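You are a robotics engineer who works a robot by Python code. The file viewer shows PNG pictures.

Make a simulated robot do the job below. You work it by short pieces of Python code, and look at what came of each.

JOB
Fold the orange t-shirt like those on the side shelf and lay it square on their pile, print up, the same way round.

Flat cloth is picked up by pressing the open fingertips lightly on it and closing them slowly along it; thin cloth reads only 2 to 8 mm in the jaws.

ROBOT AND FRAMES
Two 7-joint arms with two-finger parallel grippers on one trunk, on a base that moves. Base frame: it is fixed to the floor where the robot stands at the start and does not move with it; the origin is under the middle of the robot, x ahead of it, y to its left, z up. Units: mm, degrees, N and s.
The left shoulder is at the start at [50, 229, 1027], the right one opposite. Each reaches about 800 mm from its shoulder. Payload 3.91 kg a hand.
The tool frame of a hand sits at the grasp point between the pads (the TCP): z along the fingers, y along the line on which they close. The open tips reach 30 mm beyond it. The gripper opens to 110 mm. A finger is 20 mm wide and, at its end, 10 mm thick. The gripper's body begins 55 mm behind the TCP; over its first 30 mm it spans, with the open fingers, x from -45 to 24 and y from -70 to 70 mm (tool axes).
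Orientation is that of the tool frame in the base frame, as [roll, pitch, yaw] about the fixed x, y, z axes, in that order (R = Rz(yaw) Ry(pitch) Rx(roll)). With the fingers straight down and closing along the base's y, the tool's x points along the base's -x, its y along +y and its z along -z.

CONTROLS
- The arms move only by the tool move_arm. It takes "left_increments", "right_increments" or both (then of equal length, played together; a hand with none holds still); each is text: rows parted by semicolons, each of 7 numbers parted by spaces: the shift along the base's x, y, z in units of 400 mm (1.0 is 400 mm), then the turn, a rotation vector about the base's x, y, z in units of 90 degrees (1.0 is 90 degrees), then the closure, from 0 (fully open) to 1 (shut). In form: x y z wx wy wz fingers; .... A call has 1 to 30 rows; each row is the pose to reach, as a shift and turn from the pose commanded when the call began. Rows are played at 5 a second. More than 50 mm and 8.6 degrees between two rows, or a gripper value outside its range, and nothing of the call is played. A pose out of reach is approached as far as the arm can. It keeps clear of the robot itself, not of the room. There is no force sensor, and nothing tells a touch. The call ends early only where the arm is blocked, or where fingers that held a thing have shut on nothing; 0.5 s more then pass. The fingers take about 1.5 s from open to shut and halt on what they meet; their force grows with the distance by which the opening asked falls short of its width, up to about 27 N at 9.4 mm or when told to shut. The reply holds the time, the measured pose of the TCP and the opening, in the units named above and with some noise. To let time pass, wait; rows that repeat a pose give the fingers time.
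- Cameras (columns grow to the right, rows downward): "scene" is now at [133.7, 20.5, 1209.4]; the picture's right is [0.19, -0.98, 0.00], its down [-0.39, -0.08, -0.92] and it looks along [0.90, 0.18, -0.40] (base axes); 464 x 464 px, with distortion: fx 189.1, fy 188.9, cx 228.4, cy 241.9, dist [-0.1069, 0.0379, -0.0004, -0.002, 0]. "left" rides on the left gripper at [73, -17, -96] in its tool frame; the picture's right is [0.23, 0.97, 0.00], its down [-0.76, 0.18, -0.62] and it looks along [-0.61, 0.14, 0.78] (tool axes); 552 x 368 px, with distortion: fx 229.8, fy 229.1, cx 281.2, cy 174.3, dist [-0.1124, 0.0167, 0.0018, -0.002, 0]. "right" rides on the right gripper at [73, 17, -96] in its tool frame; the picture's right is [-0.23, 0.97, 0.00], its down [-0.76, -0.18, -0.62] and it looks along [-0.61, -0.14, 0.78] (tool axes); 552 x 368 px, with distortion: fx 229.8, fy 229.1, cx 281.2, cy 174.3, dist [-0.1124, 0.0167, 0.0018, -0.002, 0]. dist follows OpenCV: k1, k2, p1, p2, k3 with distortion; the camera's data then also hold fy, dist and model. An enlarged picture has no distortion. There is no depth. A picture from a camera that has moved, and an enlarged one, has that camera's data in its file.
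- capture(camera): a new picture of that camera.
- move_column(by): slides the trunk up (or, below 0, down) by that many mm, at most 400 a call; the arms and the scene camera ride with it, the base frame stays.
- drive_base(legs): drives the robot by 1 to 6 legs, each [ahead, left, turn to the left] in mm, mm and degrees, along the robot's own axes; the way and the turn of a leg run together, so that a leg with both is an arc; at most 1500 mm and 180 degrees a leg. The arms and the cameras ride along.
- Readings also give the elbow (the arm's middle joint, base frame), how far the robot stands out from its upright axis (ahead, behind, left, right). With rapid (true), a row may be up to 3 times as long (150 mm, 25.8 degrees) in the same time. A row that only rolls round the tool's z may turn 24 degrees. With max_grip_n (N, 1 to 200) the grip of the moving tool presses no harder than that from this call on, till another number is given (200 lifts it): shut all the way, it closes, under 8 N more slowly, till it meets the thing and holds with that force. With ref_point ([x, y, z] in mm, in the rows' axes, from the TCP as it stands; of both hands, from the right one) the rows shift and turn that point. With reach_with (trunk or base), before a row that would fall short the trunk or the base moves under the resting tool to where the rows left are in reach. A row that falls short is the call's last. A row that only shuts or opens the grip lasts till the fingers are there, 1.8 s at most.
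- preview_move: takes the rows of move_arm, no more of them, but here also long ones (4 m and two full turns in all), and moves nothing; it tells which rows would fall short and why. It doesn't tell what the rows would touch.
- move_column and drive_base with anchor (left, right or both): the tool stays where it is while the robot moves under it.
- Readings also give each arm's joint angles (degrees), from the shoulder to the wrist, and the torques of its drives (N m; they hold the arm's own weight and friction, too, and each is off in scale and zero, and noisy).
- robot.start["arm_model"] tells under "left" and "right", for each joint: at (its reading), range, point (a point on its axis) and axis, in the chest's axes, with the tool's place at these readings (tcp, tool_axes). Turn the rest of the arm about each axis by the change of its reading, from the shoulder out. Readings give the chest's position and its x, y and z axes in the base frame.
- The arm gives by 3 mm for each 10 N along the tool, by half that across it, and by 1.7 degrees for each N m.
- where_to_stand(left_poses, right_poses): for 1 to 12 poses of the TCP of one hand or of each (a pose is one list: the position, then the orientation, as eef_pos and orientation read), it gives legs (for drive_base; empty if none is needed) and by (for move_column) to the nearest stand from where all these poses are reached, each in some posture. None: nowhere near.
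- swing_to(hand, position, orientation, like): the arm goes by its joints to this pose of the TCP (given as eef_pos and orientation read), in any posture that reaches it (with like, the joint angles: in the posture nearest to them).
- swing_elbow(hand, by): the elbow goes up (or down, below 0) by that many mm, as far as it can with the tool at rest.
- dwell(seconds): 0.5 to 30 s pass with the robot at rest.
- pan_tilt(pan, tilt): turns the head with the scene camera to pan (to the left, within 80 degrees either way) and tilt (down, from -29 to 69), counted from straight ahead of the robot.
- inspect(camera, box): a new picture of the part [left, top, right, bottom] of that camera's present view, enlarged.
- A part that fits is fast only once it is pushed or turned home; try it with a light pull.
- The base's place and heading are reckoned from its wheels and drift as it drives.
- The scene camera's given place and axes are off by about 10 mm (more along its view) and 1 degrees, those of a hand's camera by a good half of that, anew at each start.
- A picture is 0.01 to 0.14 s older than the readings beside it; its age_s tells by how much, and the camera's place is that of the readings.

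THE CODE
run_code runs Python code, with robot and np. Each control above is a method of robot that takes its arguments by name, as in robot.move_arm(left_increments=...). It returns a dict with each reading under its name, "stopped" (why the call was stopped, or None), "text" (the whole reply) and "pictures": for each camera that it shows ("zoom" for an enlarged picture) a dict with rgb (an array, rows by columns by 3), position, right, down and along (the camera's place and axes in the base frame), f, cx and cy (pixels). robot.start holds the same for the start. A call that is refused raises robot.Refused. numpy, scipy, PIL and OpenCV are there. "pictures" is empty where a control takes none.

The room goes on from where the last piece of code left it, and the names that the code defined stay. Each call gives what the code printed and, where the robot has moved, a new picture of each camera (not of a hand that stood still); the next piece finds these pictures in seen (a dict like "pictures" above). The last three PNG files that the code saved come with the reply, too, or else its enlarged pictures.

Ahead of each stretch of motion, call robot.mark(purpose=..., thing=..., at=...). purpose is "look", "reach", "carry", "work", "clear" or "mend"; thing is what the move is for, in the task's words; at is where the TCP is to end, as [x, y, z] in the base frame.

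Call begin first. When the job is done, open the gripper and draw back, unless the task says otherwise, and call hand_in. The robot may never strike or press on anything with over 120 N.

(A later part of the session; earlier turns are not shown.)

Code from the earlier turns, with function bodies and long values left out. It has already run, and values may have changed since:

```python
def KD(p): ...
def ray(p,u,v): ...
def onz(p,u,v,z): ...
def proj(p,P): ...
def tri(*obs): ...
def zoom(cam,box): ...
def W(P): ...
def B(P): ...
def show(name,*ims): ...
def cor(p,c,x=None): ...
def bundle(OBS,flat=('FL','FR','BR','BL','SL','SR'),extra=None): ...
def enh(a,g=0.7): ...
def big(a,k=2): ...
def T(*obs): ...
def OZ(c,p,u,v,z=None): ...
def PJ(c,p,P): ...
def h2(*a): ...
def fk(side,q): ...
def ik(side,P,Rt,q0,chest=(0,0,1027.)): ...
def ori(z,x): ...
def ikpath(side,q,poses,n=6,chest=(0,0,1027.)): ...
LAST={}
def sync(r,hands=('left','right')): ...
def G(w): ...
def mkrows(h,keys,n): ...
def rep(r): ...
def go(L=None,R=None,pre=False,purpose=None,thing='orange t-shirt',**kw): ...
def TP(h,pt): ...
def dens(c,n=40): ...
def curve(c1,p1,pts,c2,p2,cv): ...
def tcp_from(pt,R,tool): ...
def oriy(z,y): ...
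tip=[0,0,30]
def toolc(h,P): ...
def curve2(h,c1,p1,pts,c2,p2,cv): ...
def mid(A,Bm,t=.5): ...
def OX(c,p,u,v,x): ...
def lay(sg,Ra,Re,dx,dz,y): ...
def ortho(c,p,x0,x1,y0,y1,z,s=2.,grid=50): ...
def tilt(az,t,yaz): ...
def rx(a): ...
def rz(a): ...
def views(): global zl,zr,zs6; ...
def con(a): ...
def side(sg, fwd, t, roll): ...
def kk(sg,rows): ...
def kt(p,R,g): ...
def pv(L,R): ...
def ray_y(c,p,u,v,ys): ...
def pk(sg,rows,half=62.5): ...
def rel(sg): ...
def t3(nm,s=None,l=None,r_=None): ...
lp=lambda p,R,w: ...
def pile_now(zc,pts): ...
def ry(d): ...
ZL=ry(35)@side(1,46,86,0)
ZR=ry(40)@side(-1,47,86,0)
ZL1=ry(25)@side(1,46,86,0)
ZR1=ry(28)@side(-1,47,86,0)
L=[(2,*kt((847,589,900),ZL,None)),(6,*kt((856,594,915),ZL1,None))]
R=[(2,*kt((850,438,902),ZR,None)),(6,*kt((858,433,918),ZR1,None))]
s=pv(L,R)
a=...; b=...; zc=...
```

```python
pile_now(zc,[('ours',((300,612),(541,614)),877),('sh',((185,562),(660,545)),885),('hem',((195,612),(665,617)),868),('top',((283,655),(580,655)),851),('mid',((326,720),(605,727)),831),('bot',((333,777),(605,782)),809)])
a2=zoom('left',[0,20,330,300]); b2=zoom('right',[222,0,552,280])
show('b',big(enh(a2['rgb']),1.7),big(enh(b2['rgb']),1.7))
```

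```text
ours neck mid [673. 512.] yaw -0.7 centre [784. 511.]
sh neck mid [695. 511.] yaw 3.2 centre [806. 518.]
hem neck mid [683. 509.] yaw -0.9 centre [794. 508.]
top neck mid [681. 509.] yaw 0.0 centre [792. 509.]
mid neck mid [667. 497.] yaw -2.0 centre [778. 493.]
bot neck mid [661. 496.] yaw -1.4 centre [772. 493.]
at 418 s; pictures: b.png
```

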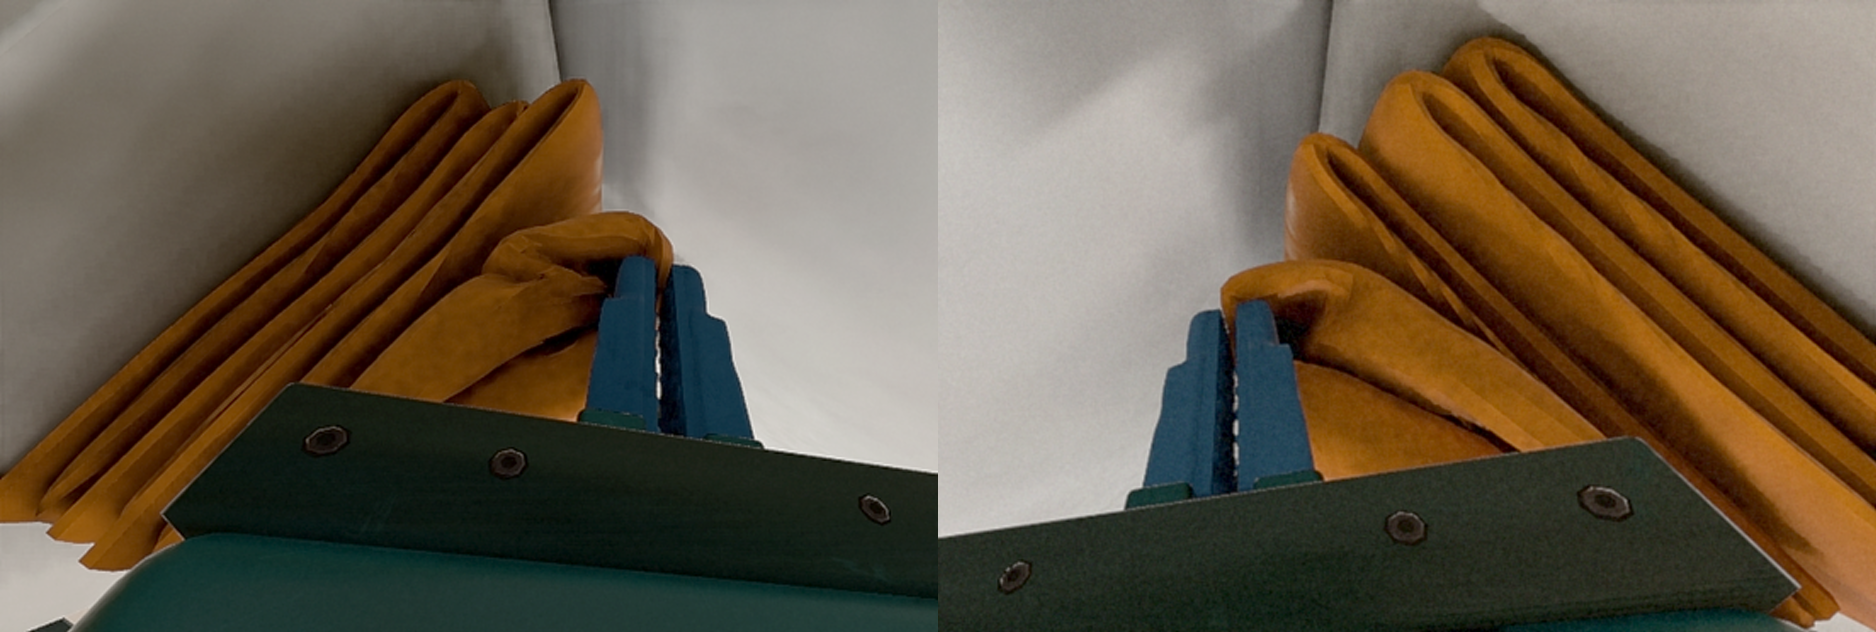

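```python
k=1.7
for nm,(u,v) in dict(apex=(668,245),top=(635,213),a=(560,220),b=(505,240),c=(483,272),Ztip=(610,285),Ztip2=(560,280),d=(440,305),e=(360,385),f=(560,335),g=(445,400),farpile=(600,95),pile2=(520,170),pile3=(430,265)).items():
    print('L',nm,ray_y('left',a2,u/k,v/k,[600,585,560]))
for nm,(u,v) in dict(apex=(1222,290),top=(1250,266),a=(1320,260),b=(1390,280),c=(1480,350),d=(1580,440),e=(1300,345),f=(1400,385),g=(1510,450),farpile=(1290,160),pile2=(1400,240),pile3=(1480,340)).items():
    print('R',nm,ray_y('right',b2,(u-938)/k,v/k,[422,435,460]))
```

```text
L apex [[871.0, 600.0, 912.0], [877.0, 585.0, 910.0], [887.0, 560.0, 907.0]]
L top [[873.0, 600.0, 897.0], [879.0, 585.0, 893.0], [889.0, 560.0, 887.0]]
L a [[855.0, 600.0, 879.0], [859.0, 585.0, 874.0], [866.0, 560.0, 865.0]]
L b [[838.0, 600.0, 870.0], [841.0, 585.0, 863.0], [845.0, 560.0, 853.0]]
L c [[826.0, 600.0, 871.0], [827.0, 585.0, 865.0], [829.0, 560.0, 855.0]]
L Ztip [[848.0, 600.0, 905.0], [851.0, 585.0, 903.0], [857.0, 560.0, 899.0]]
L Ztip2 [[839.0, 600.0, 892.0], [841.0, 585.0, 888.0], [846.0, 560.0, 881.0]]
L d [[810.0, 600.0, 868.0], [809.0, 585.0, 861.0], [808.0, 560.0, 850.0]]
L e [[777.0, 600.0, 866.0], [772.0, 585.0, 859.0], [765.0, 560.0, 848.0]]
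L f [[825.0, 600.0, 903.0], [826.0, 585.0, 900.0], [827.0, 560.0, 895.0]]
L g [[788.0, 600.0, 888.0], [785.0, 585.0, 884.0], [780.0, 560.0, 876.0]]
L farpile [[899.0, 600.0, 862.0], [908.0, 585.0, 854.0], [923.0, 560.0, 842.0]]
L pile2 [[860.0, 600.0, 858.0], [865.0, 585.0, 851.0], [873.0, 560.0, 838.0]]
L pile3 [[818.0, 600.0, 857.0], [818.0, 585.0, 850.0], [818.0, 560.0, 837.0]]
R apex [[869.0, 422.0, 915.0], [874.0, 435.0, 913.0], [885.0, 460.0, 909.0]]
R top [[869.0, 422.0, 903.0], [874.0, 435.0, 900.0], [885.0, 460.0, 894.0]]
R a [[856.0, 422.0, 887.0], [860.0, 435.0, 882.0], [867.0, 460.0, 872.0]]
R b [[837.0, 422.0, 876.0], [839.0, 435.0, 870.0], [843.0, 460.0, 858.0]]
R c [[805.0, 422.0, 872.0], [804.0, 435.0, 866.0], [801.0, 460.0, 854.0]]
R d [[771.0, 422.0, 871.0], [766.0, 435.0, 864.0], [756.0, 460.0, 852.0]]
R e [[840.0, 422.0, 909.0], [842.0, 435.0, 906.0], [846.0, 460.0, 901.0]]
R f [[812.0, 422.0, 895.0], [811.0, 435.0, 891.0], [810.0, 460.0, 884.0]]
R g [[780.0, 422.0, 886.0], [776.0, 435.0, 881.0], [768.0, 460.0, 871.0]]
R farpile [[887.0, 422.0, 871.0], [895.0, 435.0, 865.0], [908.0, 460.0, 852.0]]
R pile2 [[844.0, 422.0, 865.0], [847.0, 435.0, 858.0], [852.0, 460.0, 845.0]]
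R pile3 [[807.0, 422.0, 870.0], [806.0, 435.0, 864.0], [804.0, 460.0, 851.0]]
at 418 s; pictures: none, as the robot has not moved
```

```python
print(TP('left',(0,0,30)),TP('right',(0,0,30)),LAST['left_gripper_opening'] if 'left_gripper_opening' in LAST else [k for k in LAST if 'left' in k])
ZL2=side(1,46,86,0); ZR2=side(-1,47,86,0)
L=[(4,*kt((849,594,933),mid(ZL1,ZL2),None)),(8,*kt((836,594,951),ZL2,None))]; R=[(4,*kt((850,433,935),mid(ZR1,ZR2),None)),(8,*kt((836,433,953),ZR2,None))]
s=pv(L,R); print(s)
if 'every row' in s:
    r=go(L,R,purpose='mend')
    a2=zoom('left',[0,20,330,300]); b2=zoom('right',[222,0,552,280]); zc=zoom('scene',[180,150,275,245])
    show('b',big(enh(a2['rgb']),1.7),big(enh(b2['rgb']),1.7)); show('a',big(zc['rgb'],2))
```

```text
[856.6 593.9 915. ] [858.4 432.2 918.9] ['left_eef_pos', 'left_orientation', 'left_grip_width', 'left_joint angles', 'left_joint torques', 'left_elbow', 'trunk travel left (down, up)', "left joints allow a turn about the tool's z of"]
left max step (6, np.float64(3.8)) | right max step (6, np.float64(4.3)) | every row is in reach | 
left [814.7 614.7 952.8] err [ 0.2 -0.1 -0.3] 0.2deg w 4.0 q [55, 25, -50, 58, -51, 24, 12] elb [393. 840. 974.]
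right [814.  412.  956.1] err [-0.1 -0.6  1. ] 0.2deg w 3.6 q [60, 24, -62, 59, -39, 15, 8] elb [405. 154. 991.]
t 419.9 stopped None chest [  98.7  493.5 1126.3]
at 421 s; pictures: scene, right, left, b.png, a.png
```

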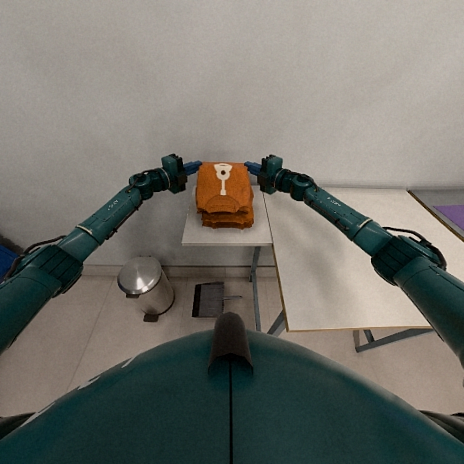

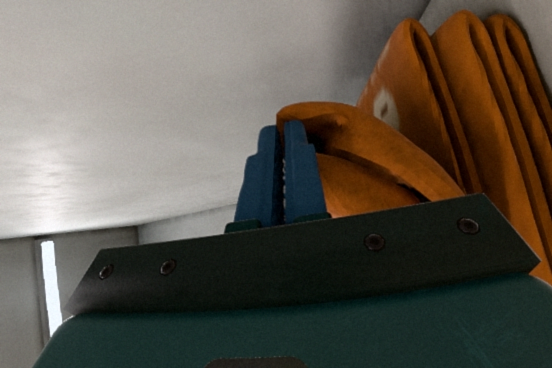

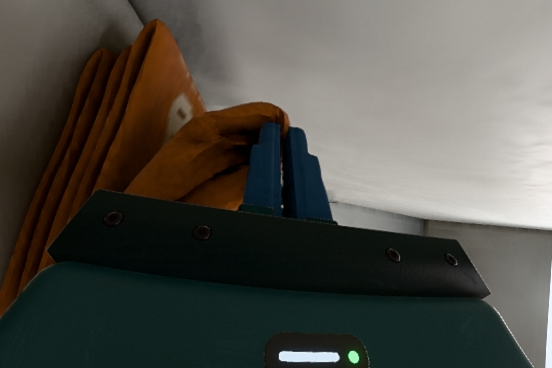

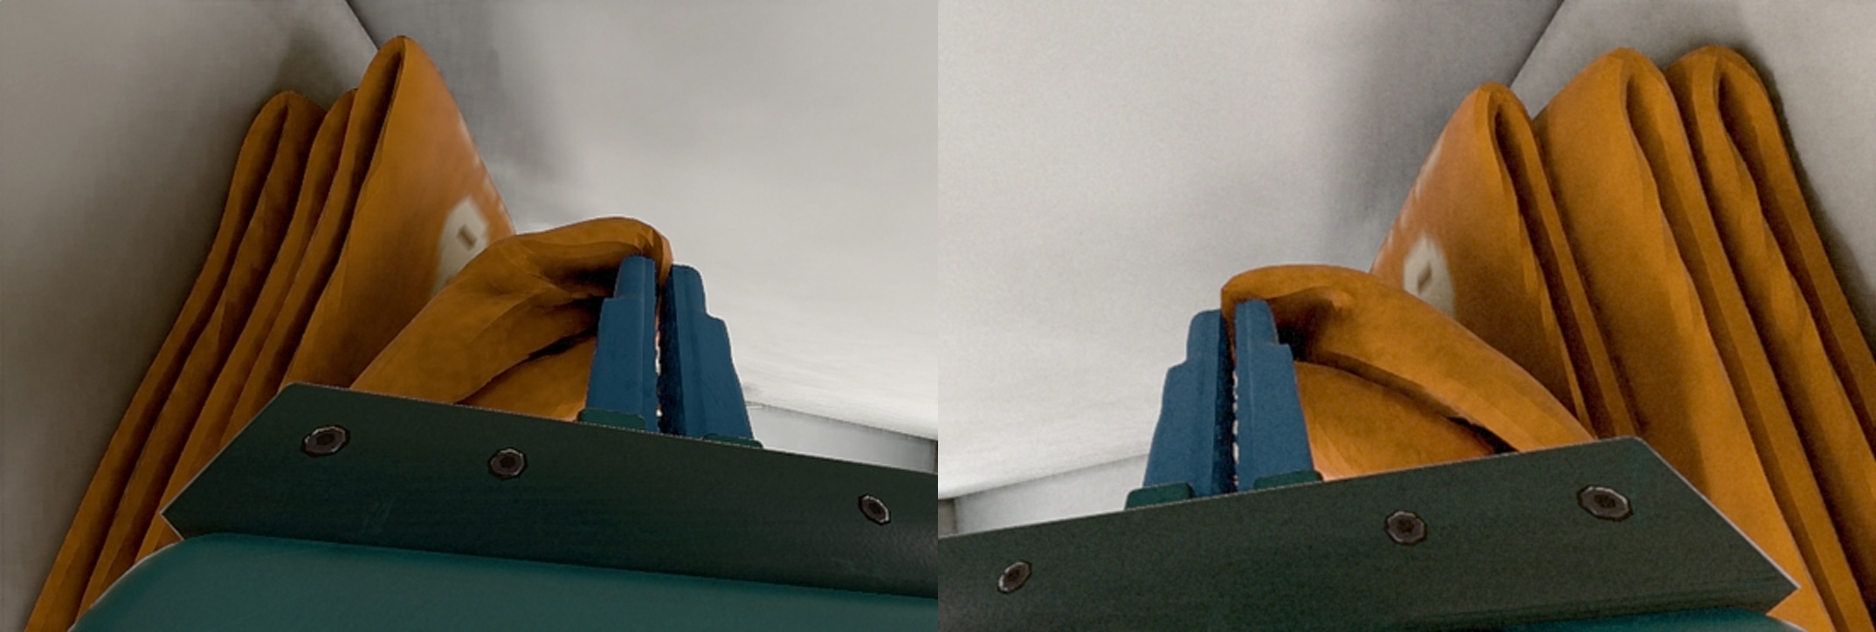

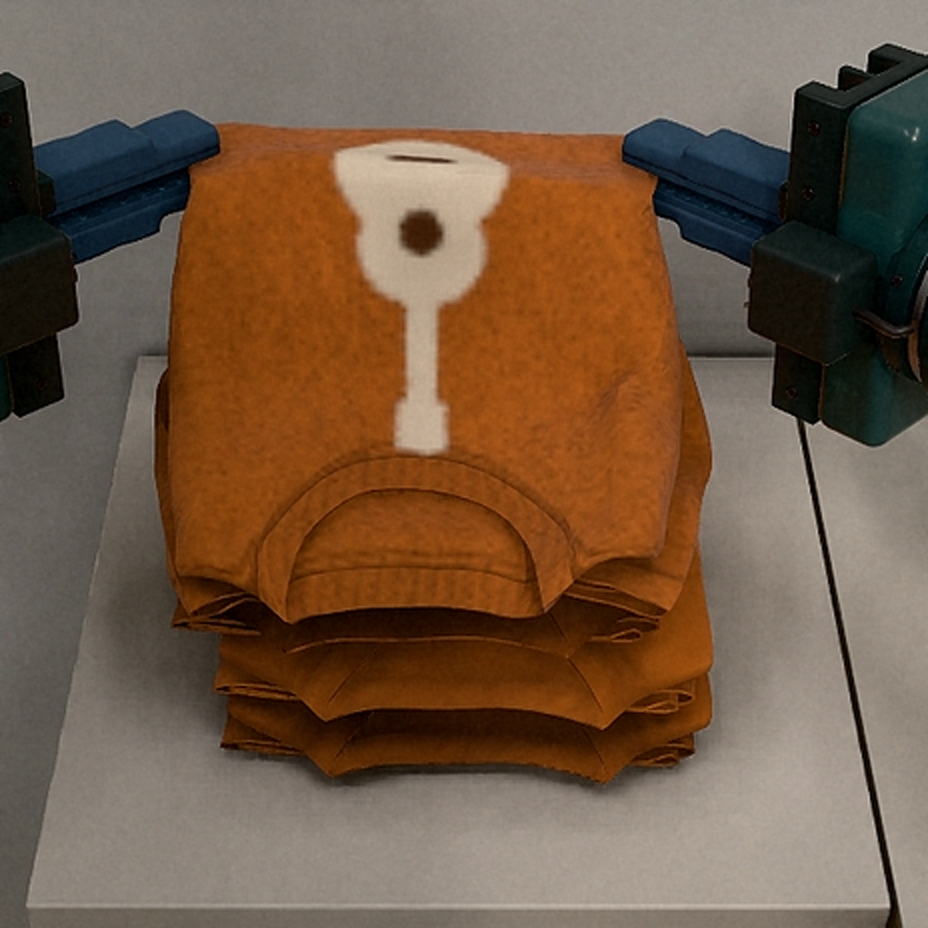

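```python
ZL3=ry(20)@side(1,46,86,0); ZR3=ry(20)@side(-1,47,86,0)
L=[(4,*kt((854,593.5,933),mid(ZL2,ZL3,.3),None)),(8,*kt((865,593,914),mid(ZL2,ZL3,.7),None)),(12,*kt((870,593,898),ZL3,None))]
R=[(4,*kt((854,432.5,935),mid(ZR2,ZR3,.3),None)),(8,*kt((865,432,916),mid(ZR2,ZR3,.7),None)),(12,*kt((870,431.5,901),ZR3,None))]
s=pv(L,R); print(s)
if 'every row' in s:
    r=go(L,R,purpose='mend')
    a2=zoom('left',[0,20,330,300]); b2=zoom('right',[222,0,552,280]); zc=zoom('scene',[180,150,275,245])
    show('b',big(enh(a2['rgb']),1.7),big(enh(b2['rgb']),1.7)); show('a',big(zc['rgb'],2))
```

```text
left max step (7, np.float64(2.1)) | right max step (7, np.float64(2.1)) | every row is in reach | 
left [850.5 612.9 907.4] err [-0.  -0.9  0.1] 0.2deg w 4.0 q [67, 15, -60, 30, -52, 36, 27] elb [ 433.  786. 1017.]
right [850.  410.6 910.9] err [-0.2 -0.5  0.4] 0.2deg w 3.6 q [71, 13, -75, 32, -38, 29, 26] elb [ 439.  211. 1031.]
t 423.4 stopped None chest [  98.6  493.6 1126.3]
at 423 s; pictures: scene, right, left, b.png, a.png
```

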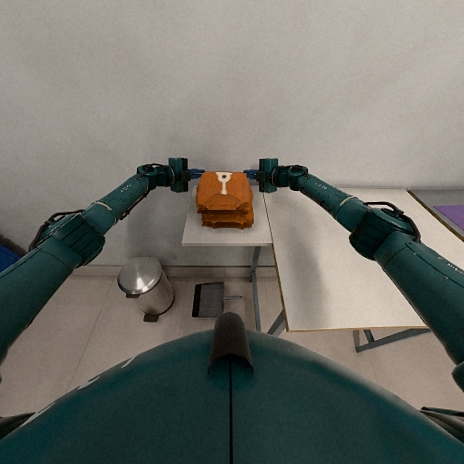

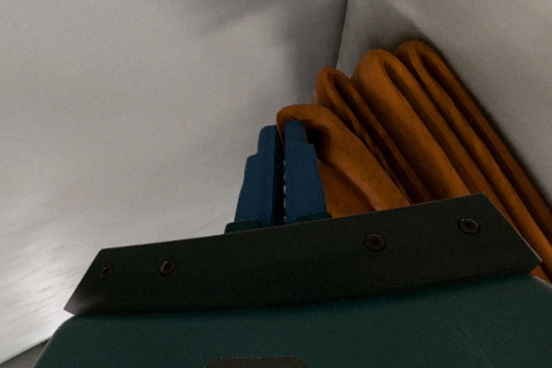

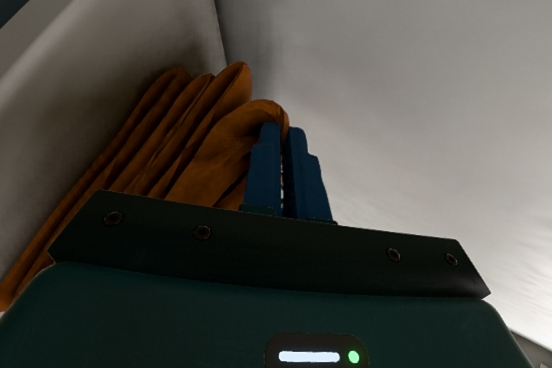

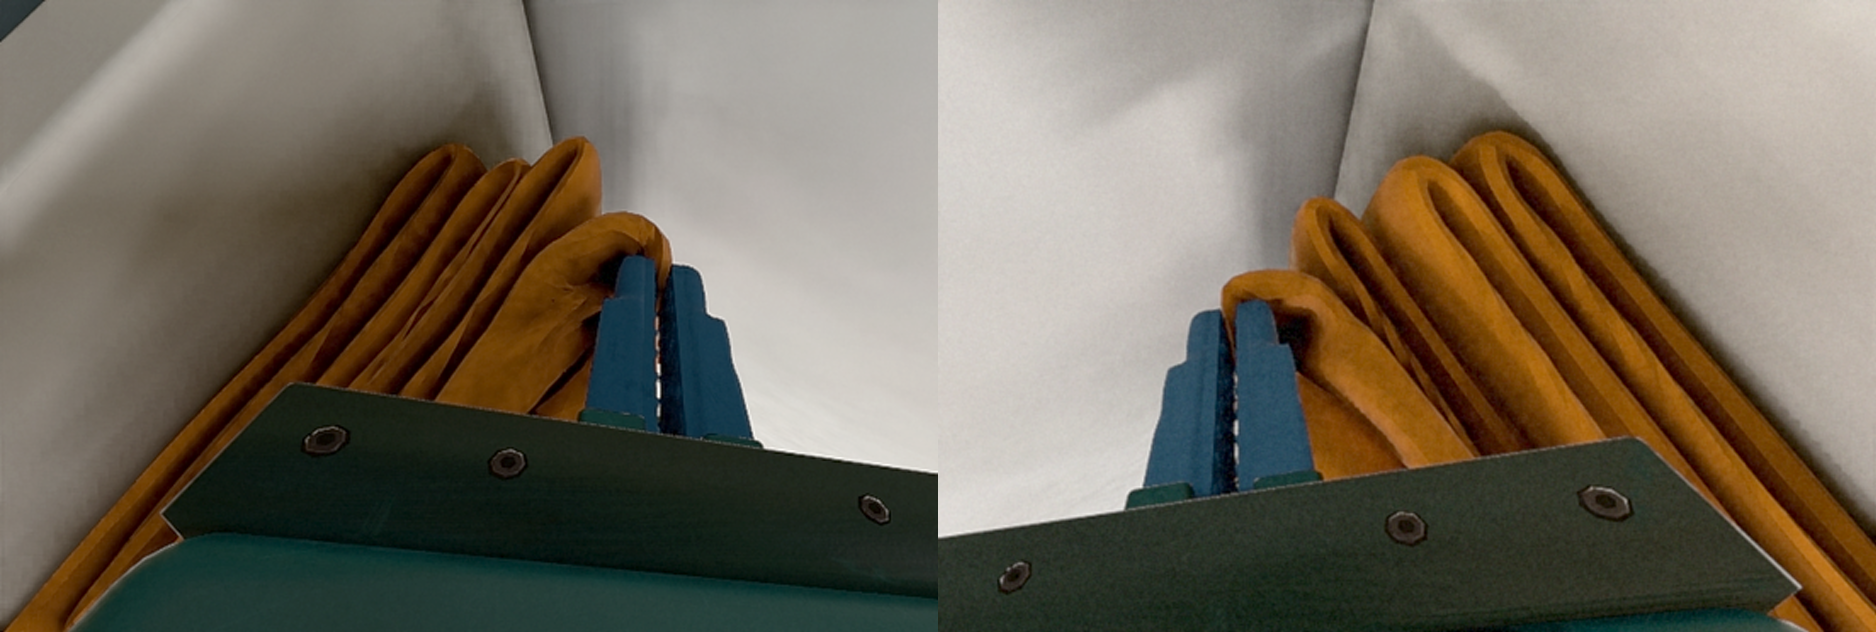

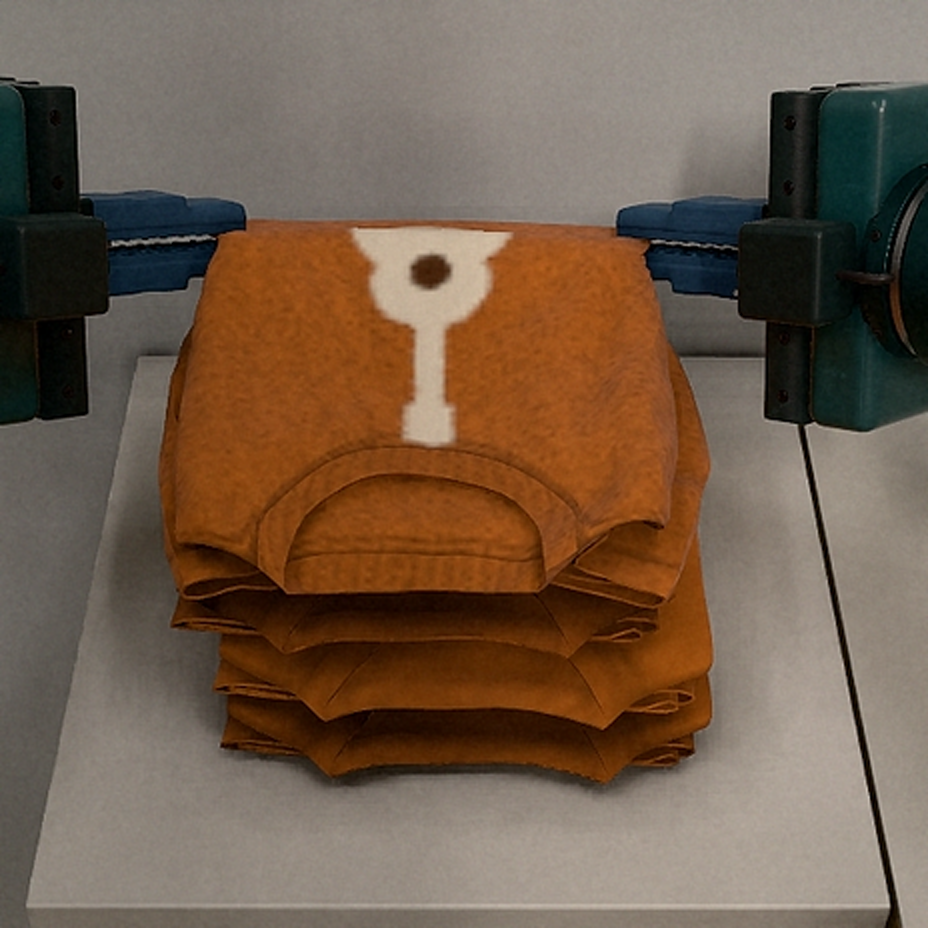

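```python
pile_now(zc,[('ours',((284,592),(542,593)),877),('hem',((187,598),(660,606)),868),('top',((283,655),(580,655)),851)])
g=G(17)
L=[(1,*kt((870,593,898),ZL3,g)),(3,*kt((870,594,898),ZL3,g)),(8,*kt((870,622,898),ZL3,g)),(11,*kt((862,645,905),ZL3,g))]
R=[(1,*kt((870,431.5,901),ZR3,g)),(3,*kt((870,430.5,901),ZR3,g)),(8,*kt((870,402,901),ZR3,g)),(11,*kt((862,380,908),ZR3,g))]
s=pv(L,R); print(s)
if 'every row' in s:
    r=go(L,R,purpose='clear')
    a2=zoom('left',[60,20,360,260]); b2=zoom('right',[192,20,492,260]); zc=zoom('scene',[180,150,275,245])
    show('b',big(enh(a2['rgb']),1.7),big(enh(b2['rgb']),1.7)); show('a',big(zc['rgb'],2))
```

```text
ours neck mid [684. 515.] yaw -0.3 centre [795. 514.]
hem neck mid [689. 512.] yaw -1.4 centre [800. 509.]
top neck mid [681. 509.] yaw 0.0 centre [792. 509.]
left max step (10, np.float64(0.0)) | right max step (10, np.float64(0.0)) | every row is in reach | 
left [842.5 666.6 913.9] err [ 0.   0.8 -0.4] 0.1deg w 17.2 q [66, 22, -58, 34, -51, 40, 27] elb [ 422.  822. 1017.]
right [842.6 359.1 918.1] err [ 0.4 -0.5  0.6] 0.2deg w 17.6 q [70, 22, -75, 38, -38, 31, 27] elb [ 428.  168. 1033.]
t 426.3 stopped None chest [  98.6  493.7 1126.3]
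at 426 s; pictures: scene, right, left, b.png, a.png
```

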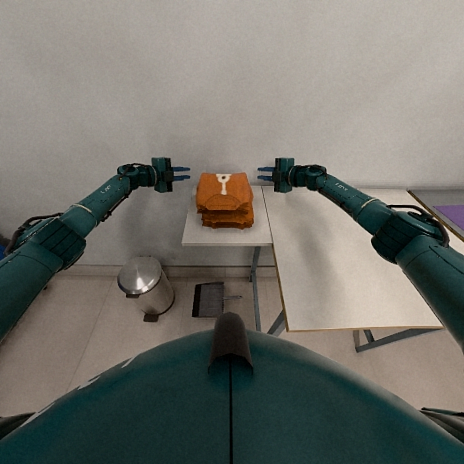

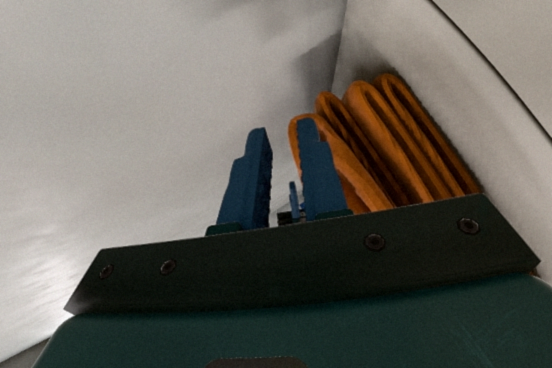

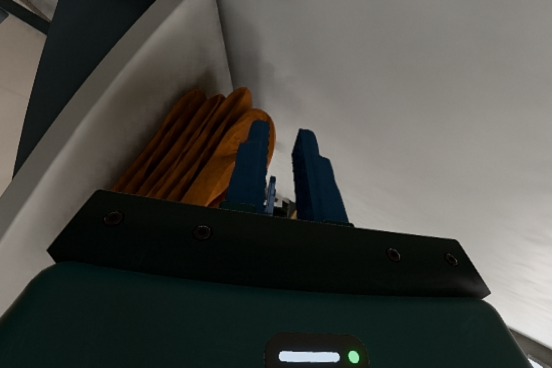

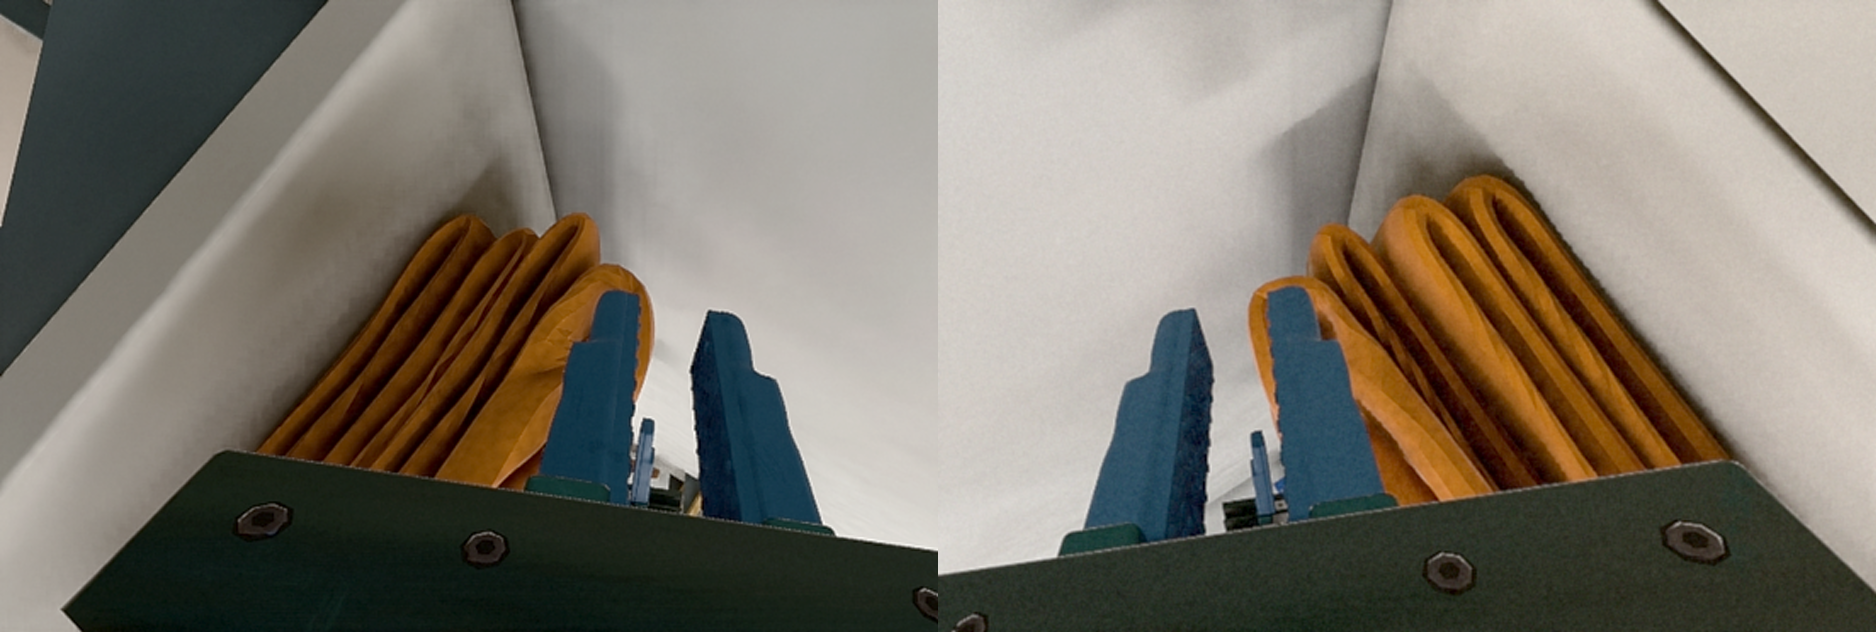

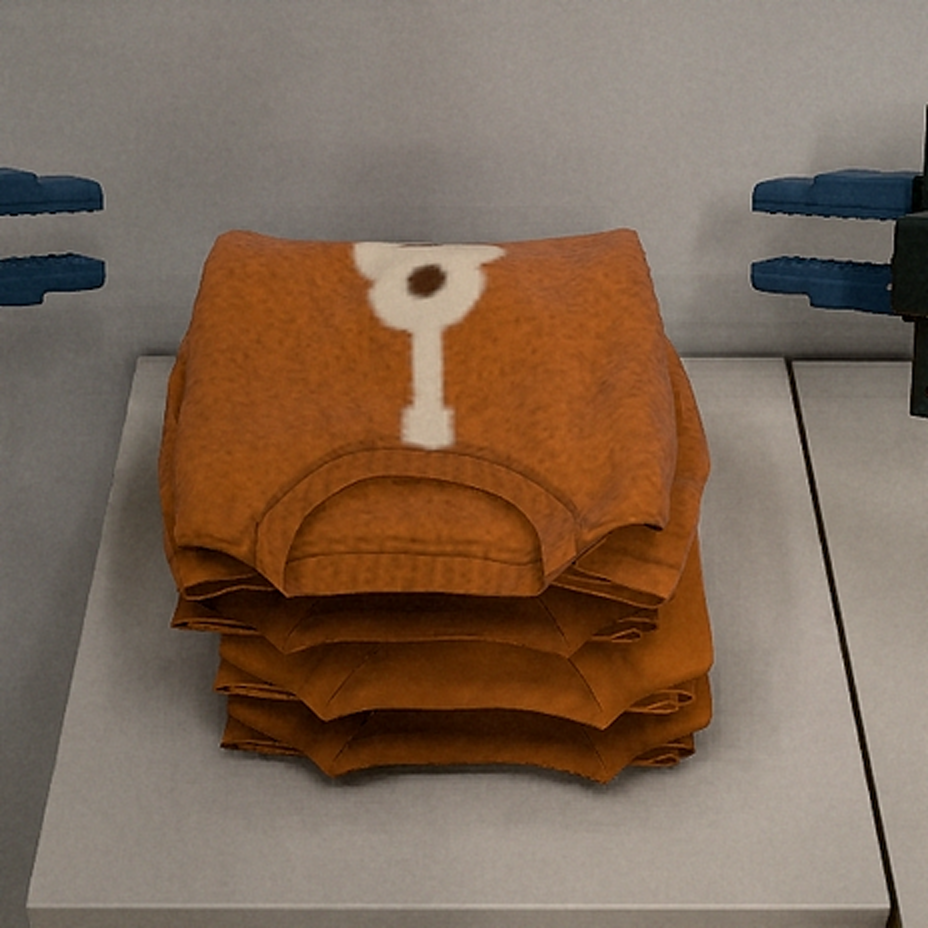

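```python
for nm,(u,v),z in [('Lbulge',(159,470),872),('Lb2',(170,380),872),('Lhem',(187,598),868),('Rbulge',(711,465),872),('Rb2',(680,358),872),('Rb3',(698,540),870),('Rhem',(665,603),868),('upL',(175,545),882),('upR',(665,528),885),('upL2',(182,400),888),('upR2',(680,420),888),('farL',(215,240),897),('farR',(638,232),897),('topL',(171,627),851),('topR',(658,615),851),('midL',(214,688),831),('midR',(714,660),831),('botL',(220,746),809),('botR',(712,720),809)]:
    print(nm,OZ('scene',zc,*h2(u,v),z).round(0))
z1=zoom('scene',[190,170,235,225]); z2=zoom('scene',[222,170,267,225])
show('a',big(enh(z1['rgb']),2),big(enh(z2['rgb']),2))
```

```text
Lbulge [758. 610. 872.]
Lb2 [815. 612. 872.]
Lhem [691. 594. 868.]
Rbulge [761. 406. 872.]
Rb2 [830. 413. 872.]
Rb3 [720. 414. 870.]
Rhem [689. 428. 868.]
upL [703. 597. 882.]
upR [708. 428. 885.]
upL2 [778. 602. 888.]
upR2 [766. 419. 888.]
farL [873. 597. 897.]
farR [879. 428. 897.]
topL [696. 602. 851.]
topR [702. 428. 851.]
midL [685. 588. 831.]
midR [700. 406. 831.]
botL [678. 587. 809.]
botR [692. 406. 809.]
at 426 s; pictures: a.png
```

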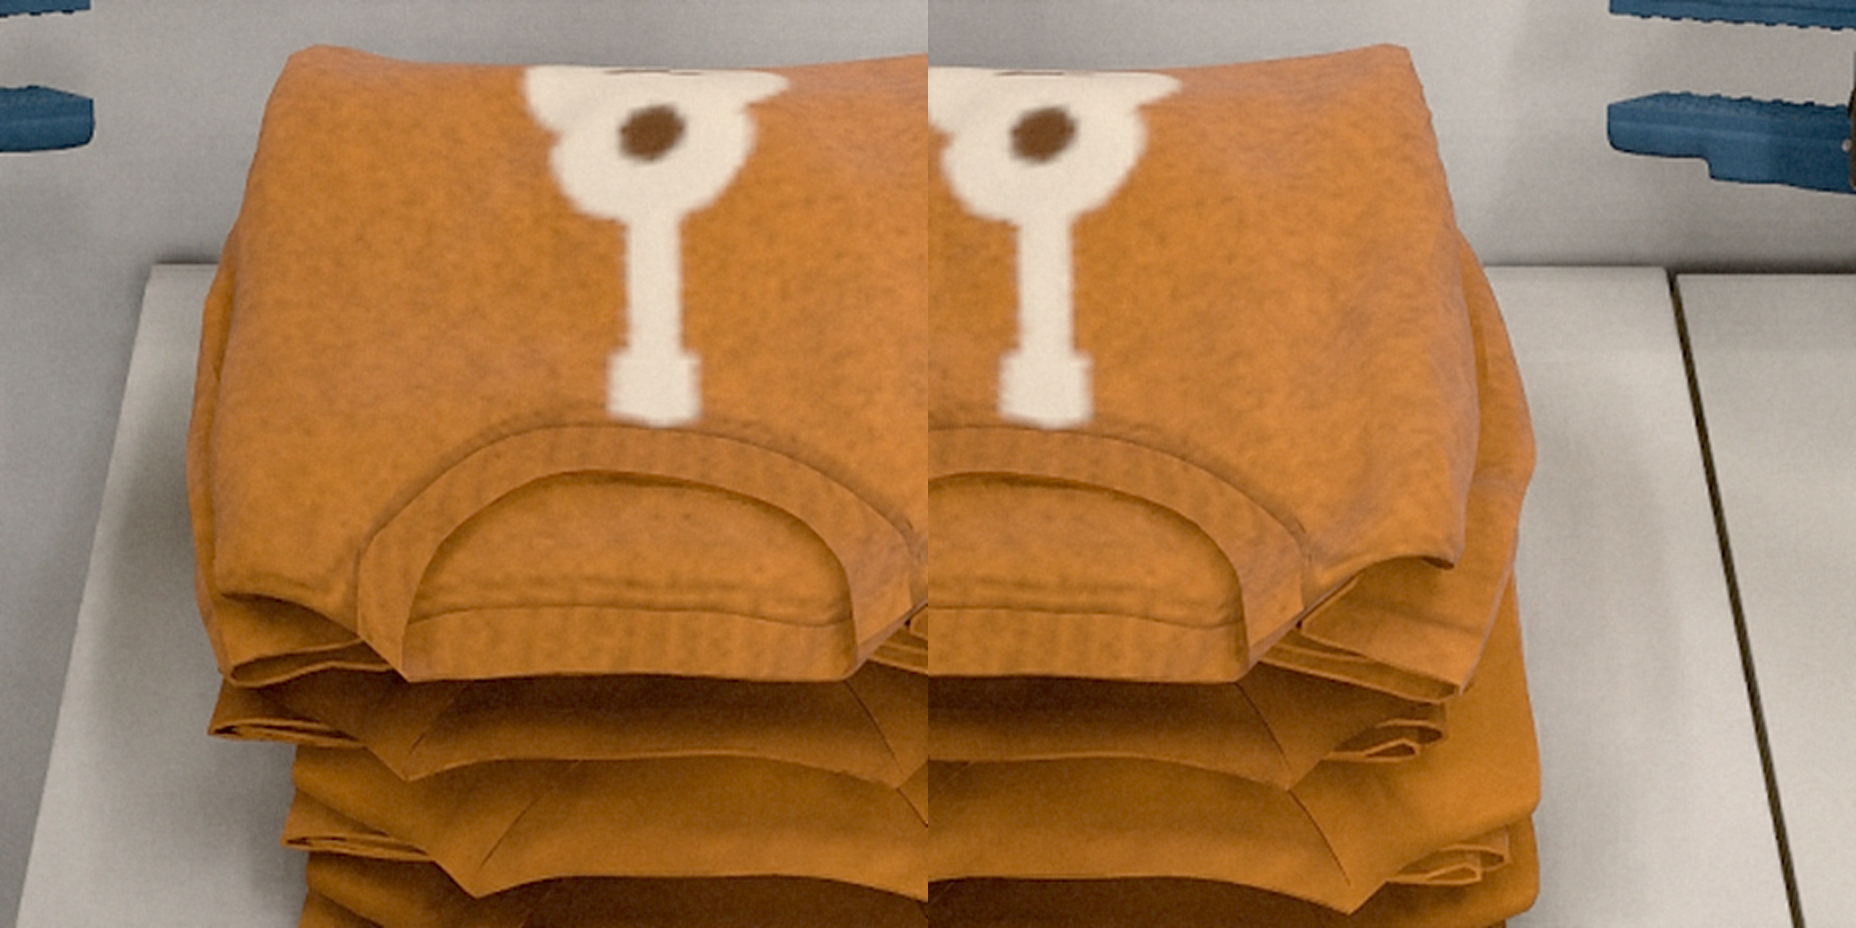

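```python
k=1.7
for nm,(u,v) in dict(apex=(632,275),top=(654,320),top2=(648,375),bot=(590,268),bot2=(520,345),bot3=(445,470),Tapex=(590,214),Tlow=(545,232),Tlow2=(470,340),Tup=(560,290),Mapex=(525,229),Bapex=(470,213)).items():
    print('L',nm,ray_y('left',a2,u/k,v/k,[600,597,585,560]))
for nm,(u,v) in dict(apex=(1262,281),top=(1248,320),top2=(1260,385),bot=(1320,278),bot2=(1400,370),Tapex=(1322,226),Mapex=(1405,198),Bapex=(1475,177)).items():
    print('R',nm,ray_y('right',b2,(u-938)/k,v/k,[406,422,428,460]))
```

```text
L apex [[889.0, 600.0, 882.0], [890.0, 597.0, 881.0], [895.0, 585.0, 879.0], [904.0, 560.0, 875.0]]
L top [[879.0, 600.0, 898.0], [880.0, 597.0, 898.0], [884.0, 585.0, 896.0], [892.0, 560.0, 894.0]]
L top2 [[860.0, 600.0, 907.0], [861.0, 597.0, 907.0], [863.0, 585.0, 906.0], [869.0, 560.0, 906.0]]
L bot [[883.0, 600.0, 867.0], [884.0, 597.0, 866.0], [888.0, 585.0, 863.0], [896.0, 560.0, 857.0]]
L bot2 [[844.0, 600.0, 862.0], [844.0, 597.0, 861.0], [846.0, 585.0, 858.0], [849.0, 560.0, 851.0]]
L bot3 [[793.0, 600.0, 866.0], [793.0, 597.0, 865.0], [791.0, 585.0, 862.0], [787.0, 560.0, 855.0]]
L Tapex [[901.0, 600.0, 856.0], [902.0, 597.0, 855.0], [907.0, 585.0, 851.0], [918.0, 560.0, 843.0]]
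L Tlow [[885.0, 600.0, 846.0], [886.0, 597.0, 845.0], [890.0, 585.0, 840.0], [899.0, 560.0, 831.0]]
L Tlow2 [[836.0, 600.0, 847.0], [836.0, 597.0, 846.0], [837.0, 585.0, 841.0], [839.0, 560.0, 832.0]]
L Tup [[869.0, 600.0, 863.0], [870.0, 597.0, 862.0], [873.0, 585.0, 859.0], [880.0, 560.0, 852.0]]
L Mapex [[882.0, 600.0, 839.0], [883.0, 597.0, 838.0], [887.0, 585.0, 833.0], [895.0, 560.0, 823.0]]
L Bapex [[876.0, 600.0, 819.0], [877.0, 597.0, 818.0], [880.0, 585.0, 812.0], [887.0, 560.0, 799.0]]
R apex [[881.0, 406.0, 893.0], [887.0, 422.0, 890.0], [890.0, 428.0, 889.0], [902.0, 460.0, 884.0]]
R top [[873.0, 406.0, 903.0], [878.0, 422.0, 902.0], [880.0, 428.0, 902.0], [890.0, 460.0, 899.0]]
R top2 [[853.0, 406.0, 912.0], [856.0, 422.0, 911.0], [857.0, 428.0, 911.0], [864.0, 460.0, 910.0]]
R bot [[872.0, 406.0, 877.0], [877.0, 422.0, 873.0], [879.0, 428.0, 871.0], [889.0, 460.0, 863.0]]
R bot2 [[833.0, 406.0, 873.0], [834.0, 422.0, 869.0], [835.0, 428.0, 867.0], [837.0, 460.0, 859.0]]
R Tapex [[886.0, 406.0, 867.0], [892.0, 422.0, 862.0], [895.0, 428.0, 860.0], [908.0, 460.0, 850.0]]
R Mapex [[878.0, 406.0, 841.0], [884.0, 422.0, 833.0], [886.0, 428.0, 830.0], [898.0, 460.0, 815.0]]
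R Bapex [[872.0, 406.0, 819.0], [877.0, 422.0, 810.0], [878.0, 428.0, 806.0], [889.0, 460.0, 787.0]]
at 426 s; pictures: none, as the robot has not moved
```

```python
g=G(0)
L=[(3,*kt((862,625,924),ZL3,g)),(6,*kt((866,586,926),ZL3,g)),(7,*kt((866,582,920),ZL3,g)),(12,*kt((866,582,892),ZL3,g)),(14,*kt((866,582,892),ZL3,g)),(18,*kt((866,583,924),ZL3,g)),(22,*kt((858,640,925),ZL3,g))]
R=[(3,*kt((862,400,928),ZR3,g)),(6,*kt((866,438,930),ZR3,g)),(7,*kt((866,442,924),ZR3,g)),(12,*kt((866,442,896),ZR3,g)),(14,*kt((866,442,896),ZR3,g)),(18,*kt((866,441,928),ZR3,g)),(22,*kt((858,384,929),ZR3,g))]
# clearance of the gripper bodies at the lowest pose
for h,p,Rm in(('left',(866,582,892),ZL3),('right',(866,442,896),ZR3)):
    t=tcp_from(p,Rm,tip)
    for nm,pts in(('rail',[(x,y,-55) for x in(-22,24) for y in(-70,70)]),('box',[(-45,y,-55) for y in(-20,20)])):
        print(h,nm,[(t+Rm@np.array(q)).round(0).tolist() for q in pts])
s=pv(L,R); print(s)
zc0=zc
```

```text
left rail [[769.0, 628.0, 859.0], [824.0, 622.0, 988.0], [799.0, 662.0, 848.0], [854.0, 655.0, 977.0]]
left box [[774.0, 610.0, 911.0], [789.0, 608.0, 948.0]]
right rail [[823.0, 404.0, 992.0], [768.0, 397.0, 864.0], [852.0, 370.0, 982.0], [798.0, 363.0, 853.0]]
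right box [[789.0, 418.0, 952.0], [773.0, 416.0, 915.0]]
left max step (19, np.float64(0.0)) | right max step (19, np.float64(0.0)) | every row is in reach |
at 426 s; pictures: scene
```

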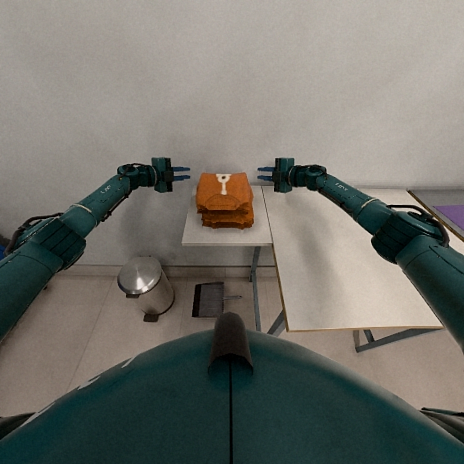

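```python
r=go(L,R,purpose='work')
a2=zoom('left',[60,20,360,260]); b2=zoom('right',[192,20,492,260]); zc=zoom('scene',[180,150,275,245])
show('b',big(enh(a2['rgb']),1.7),big(enh(b2['rgb']),1.7)); show('a',big(zc0['rgb'],2),big(zc['rgb'],2))
```

```text
left [838.4 661.  934.4] err [-0.1  0.2  0.1] 0.1deg w 0.0 q [67, 25, -61, 41, -53, 37, 33] elb [ 419.  837. 1023.]
right [838.2 362.8 939.3] err [ 0.1 -0.8  0.8] 0.3deg w 0.0 q [74, 24, -80, 44, -35, 28, 31] elb [ 427.  154. 1048.]
t 431.2 stopped None chest [  98.7  493.5 1126.3]
at 431 s; pictures: scene, right, left, b.png, a.png
```

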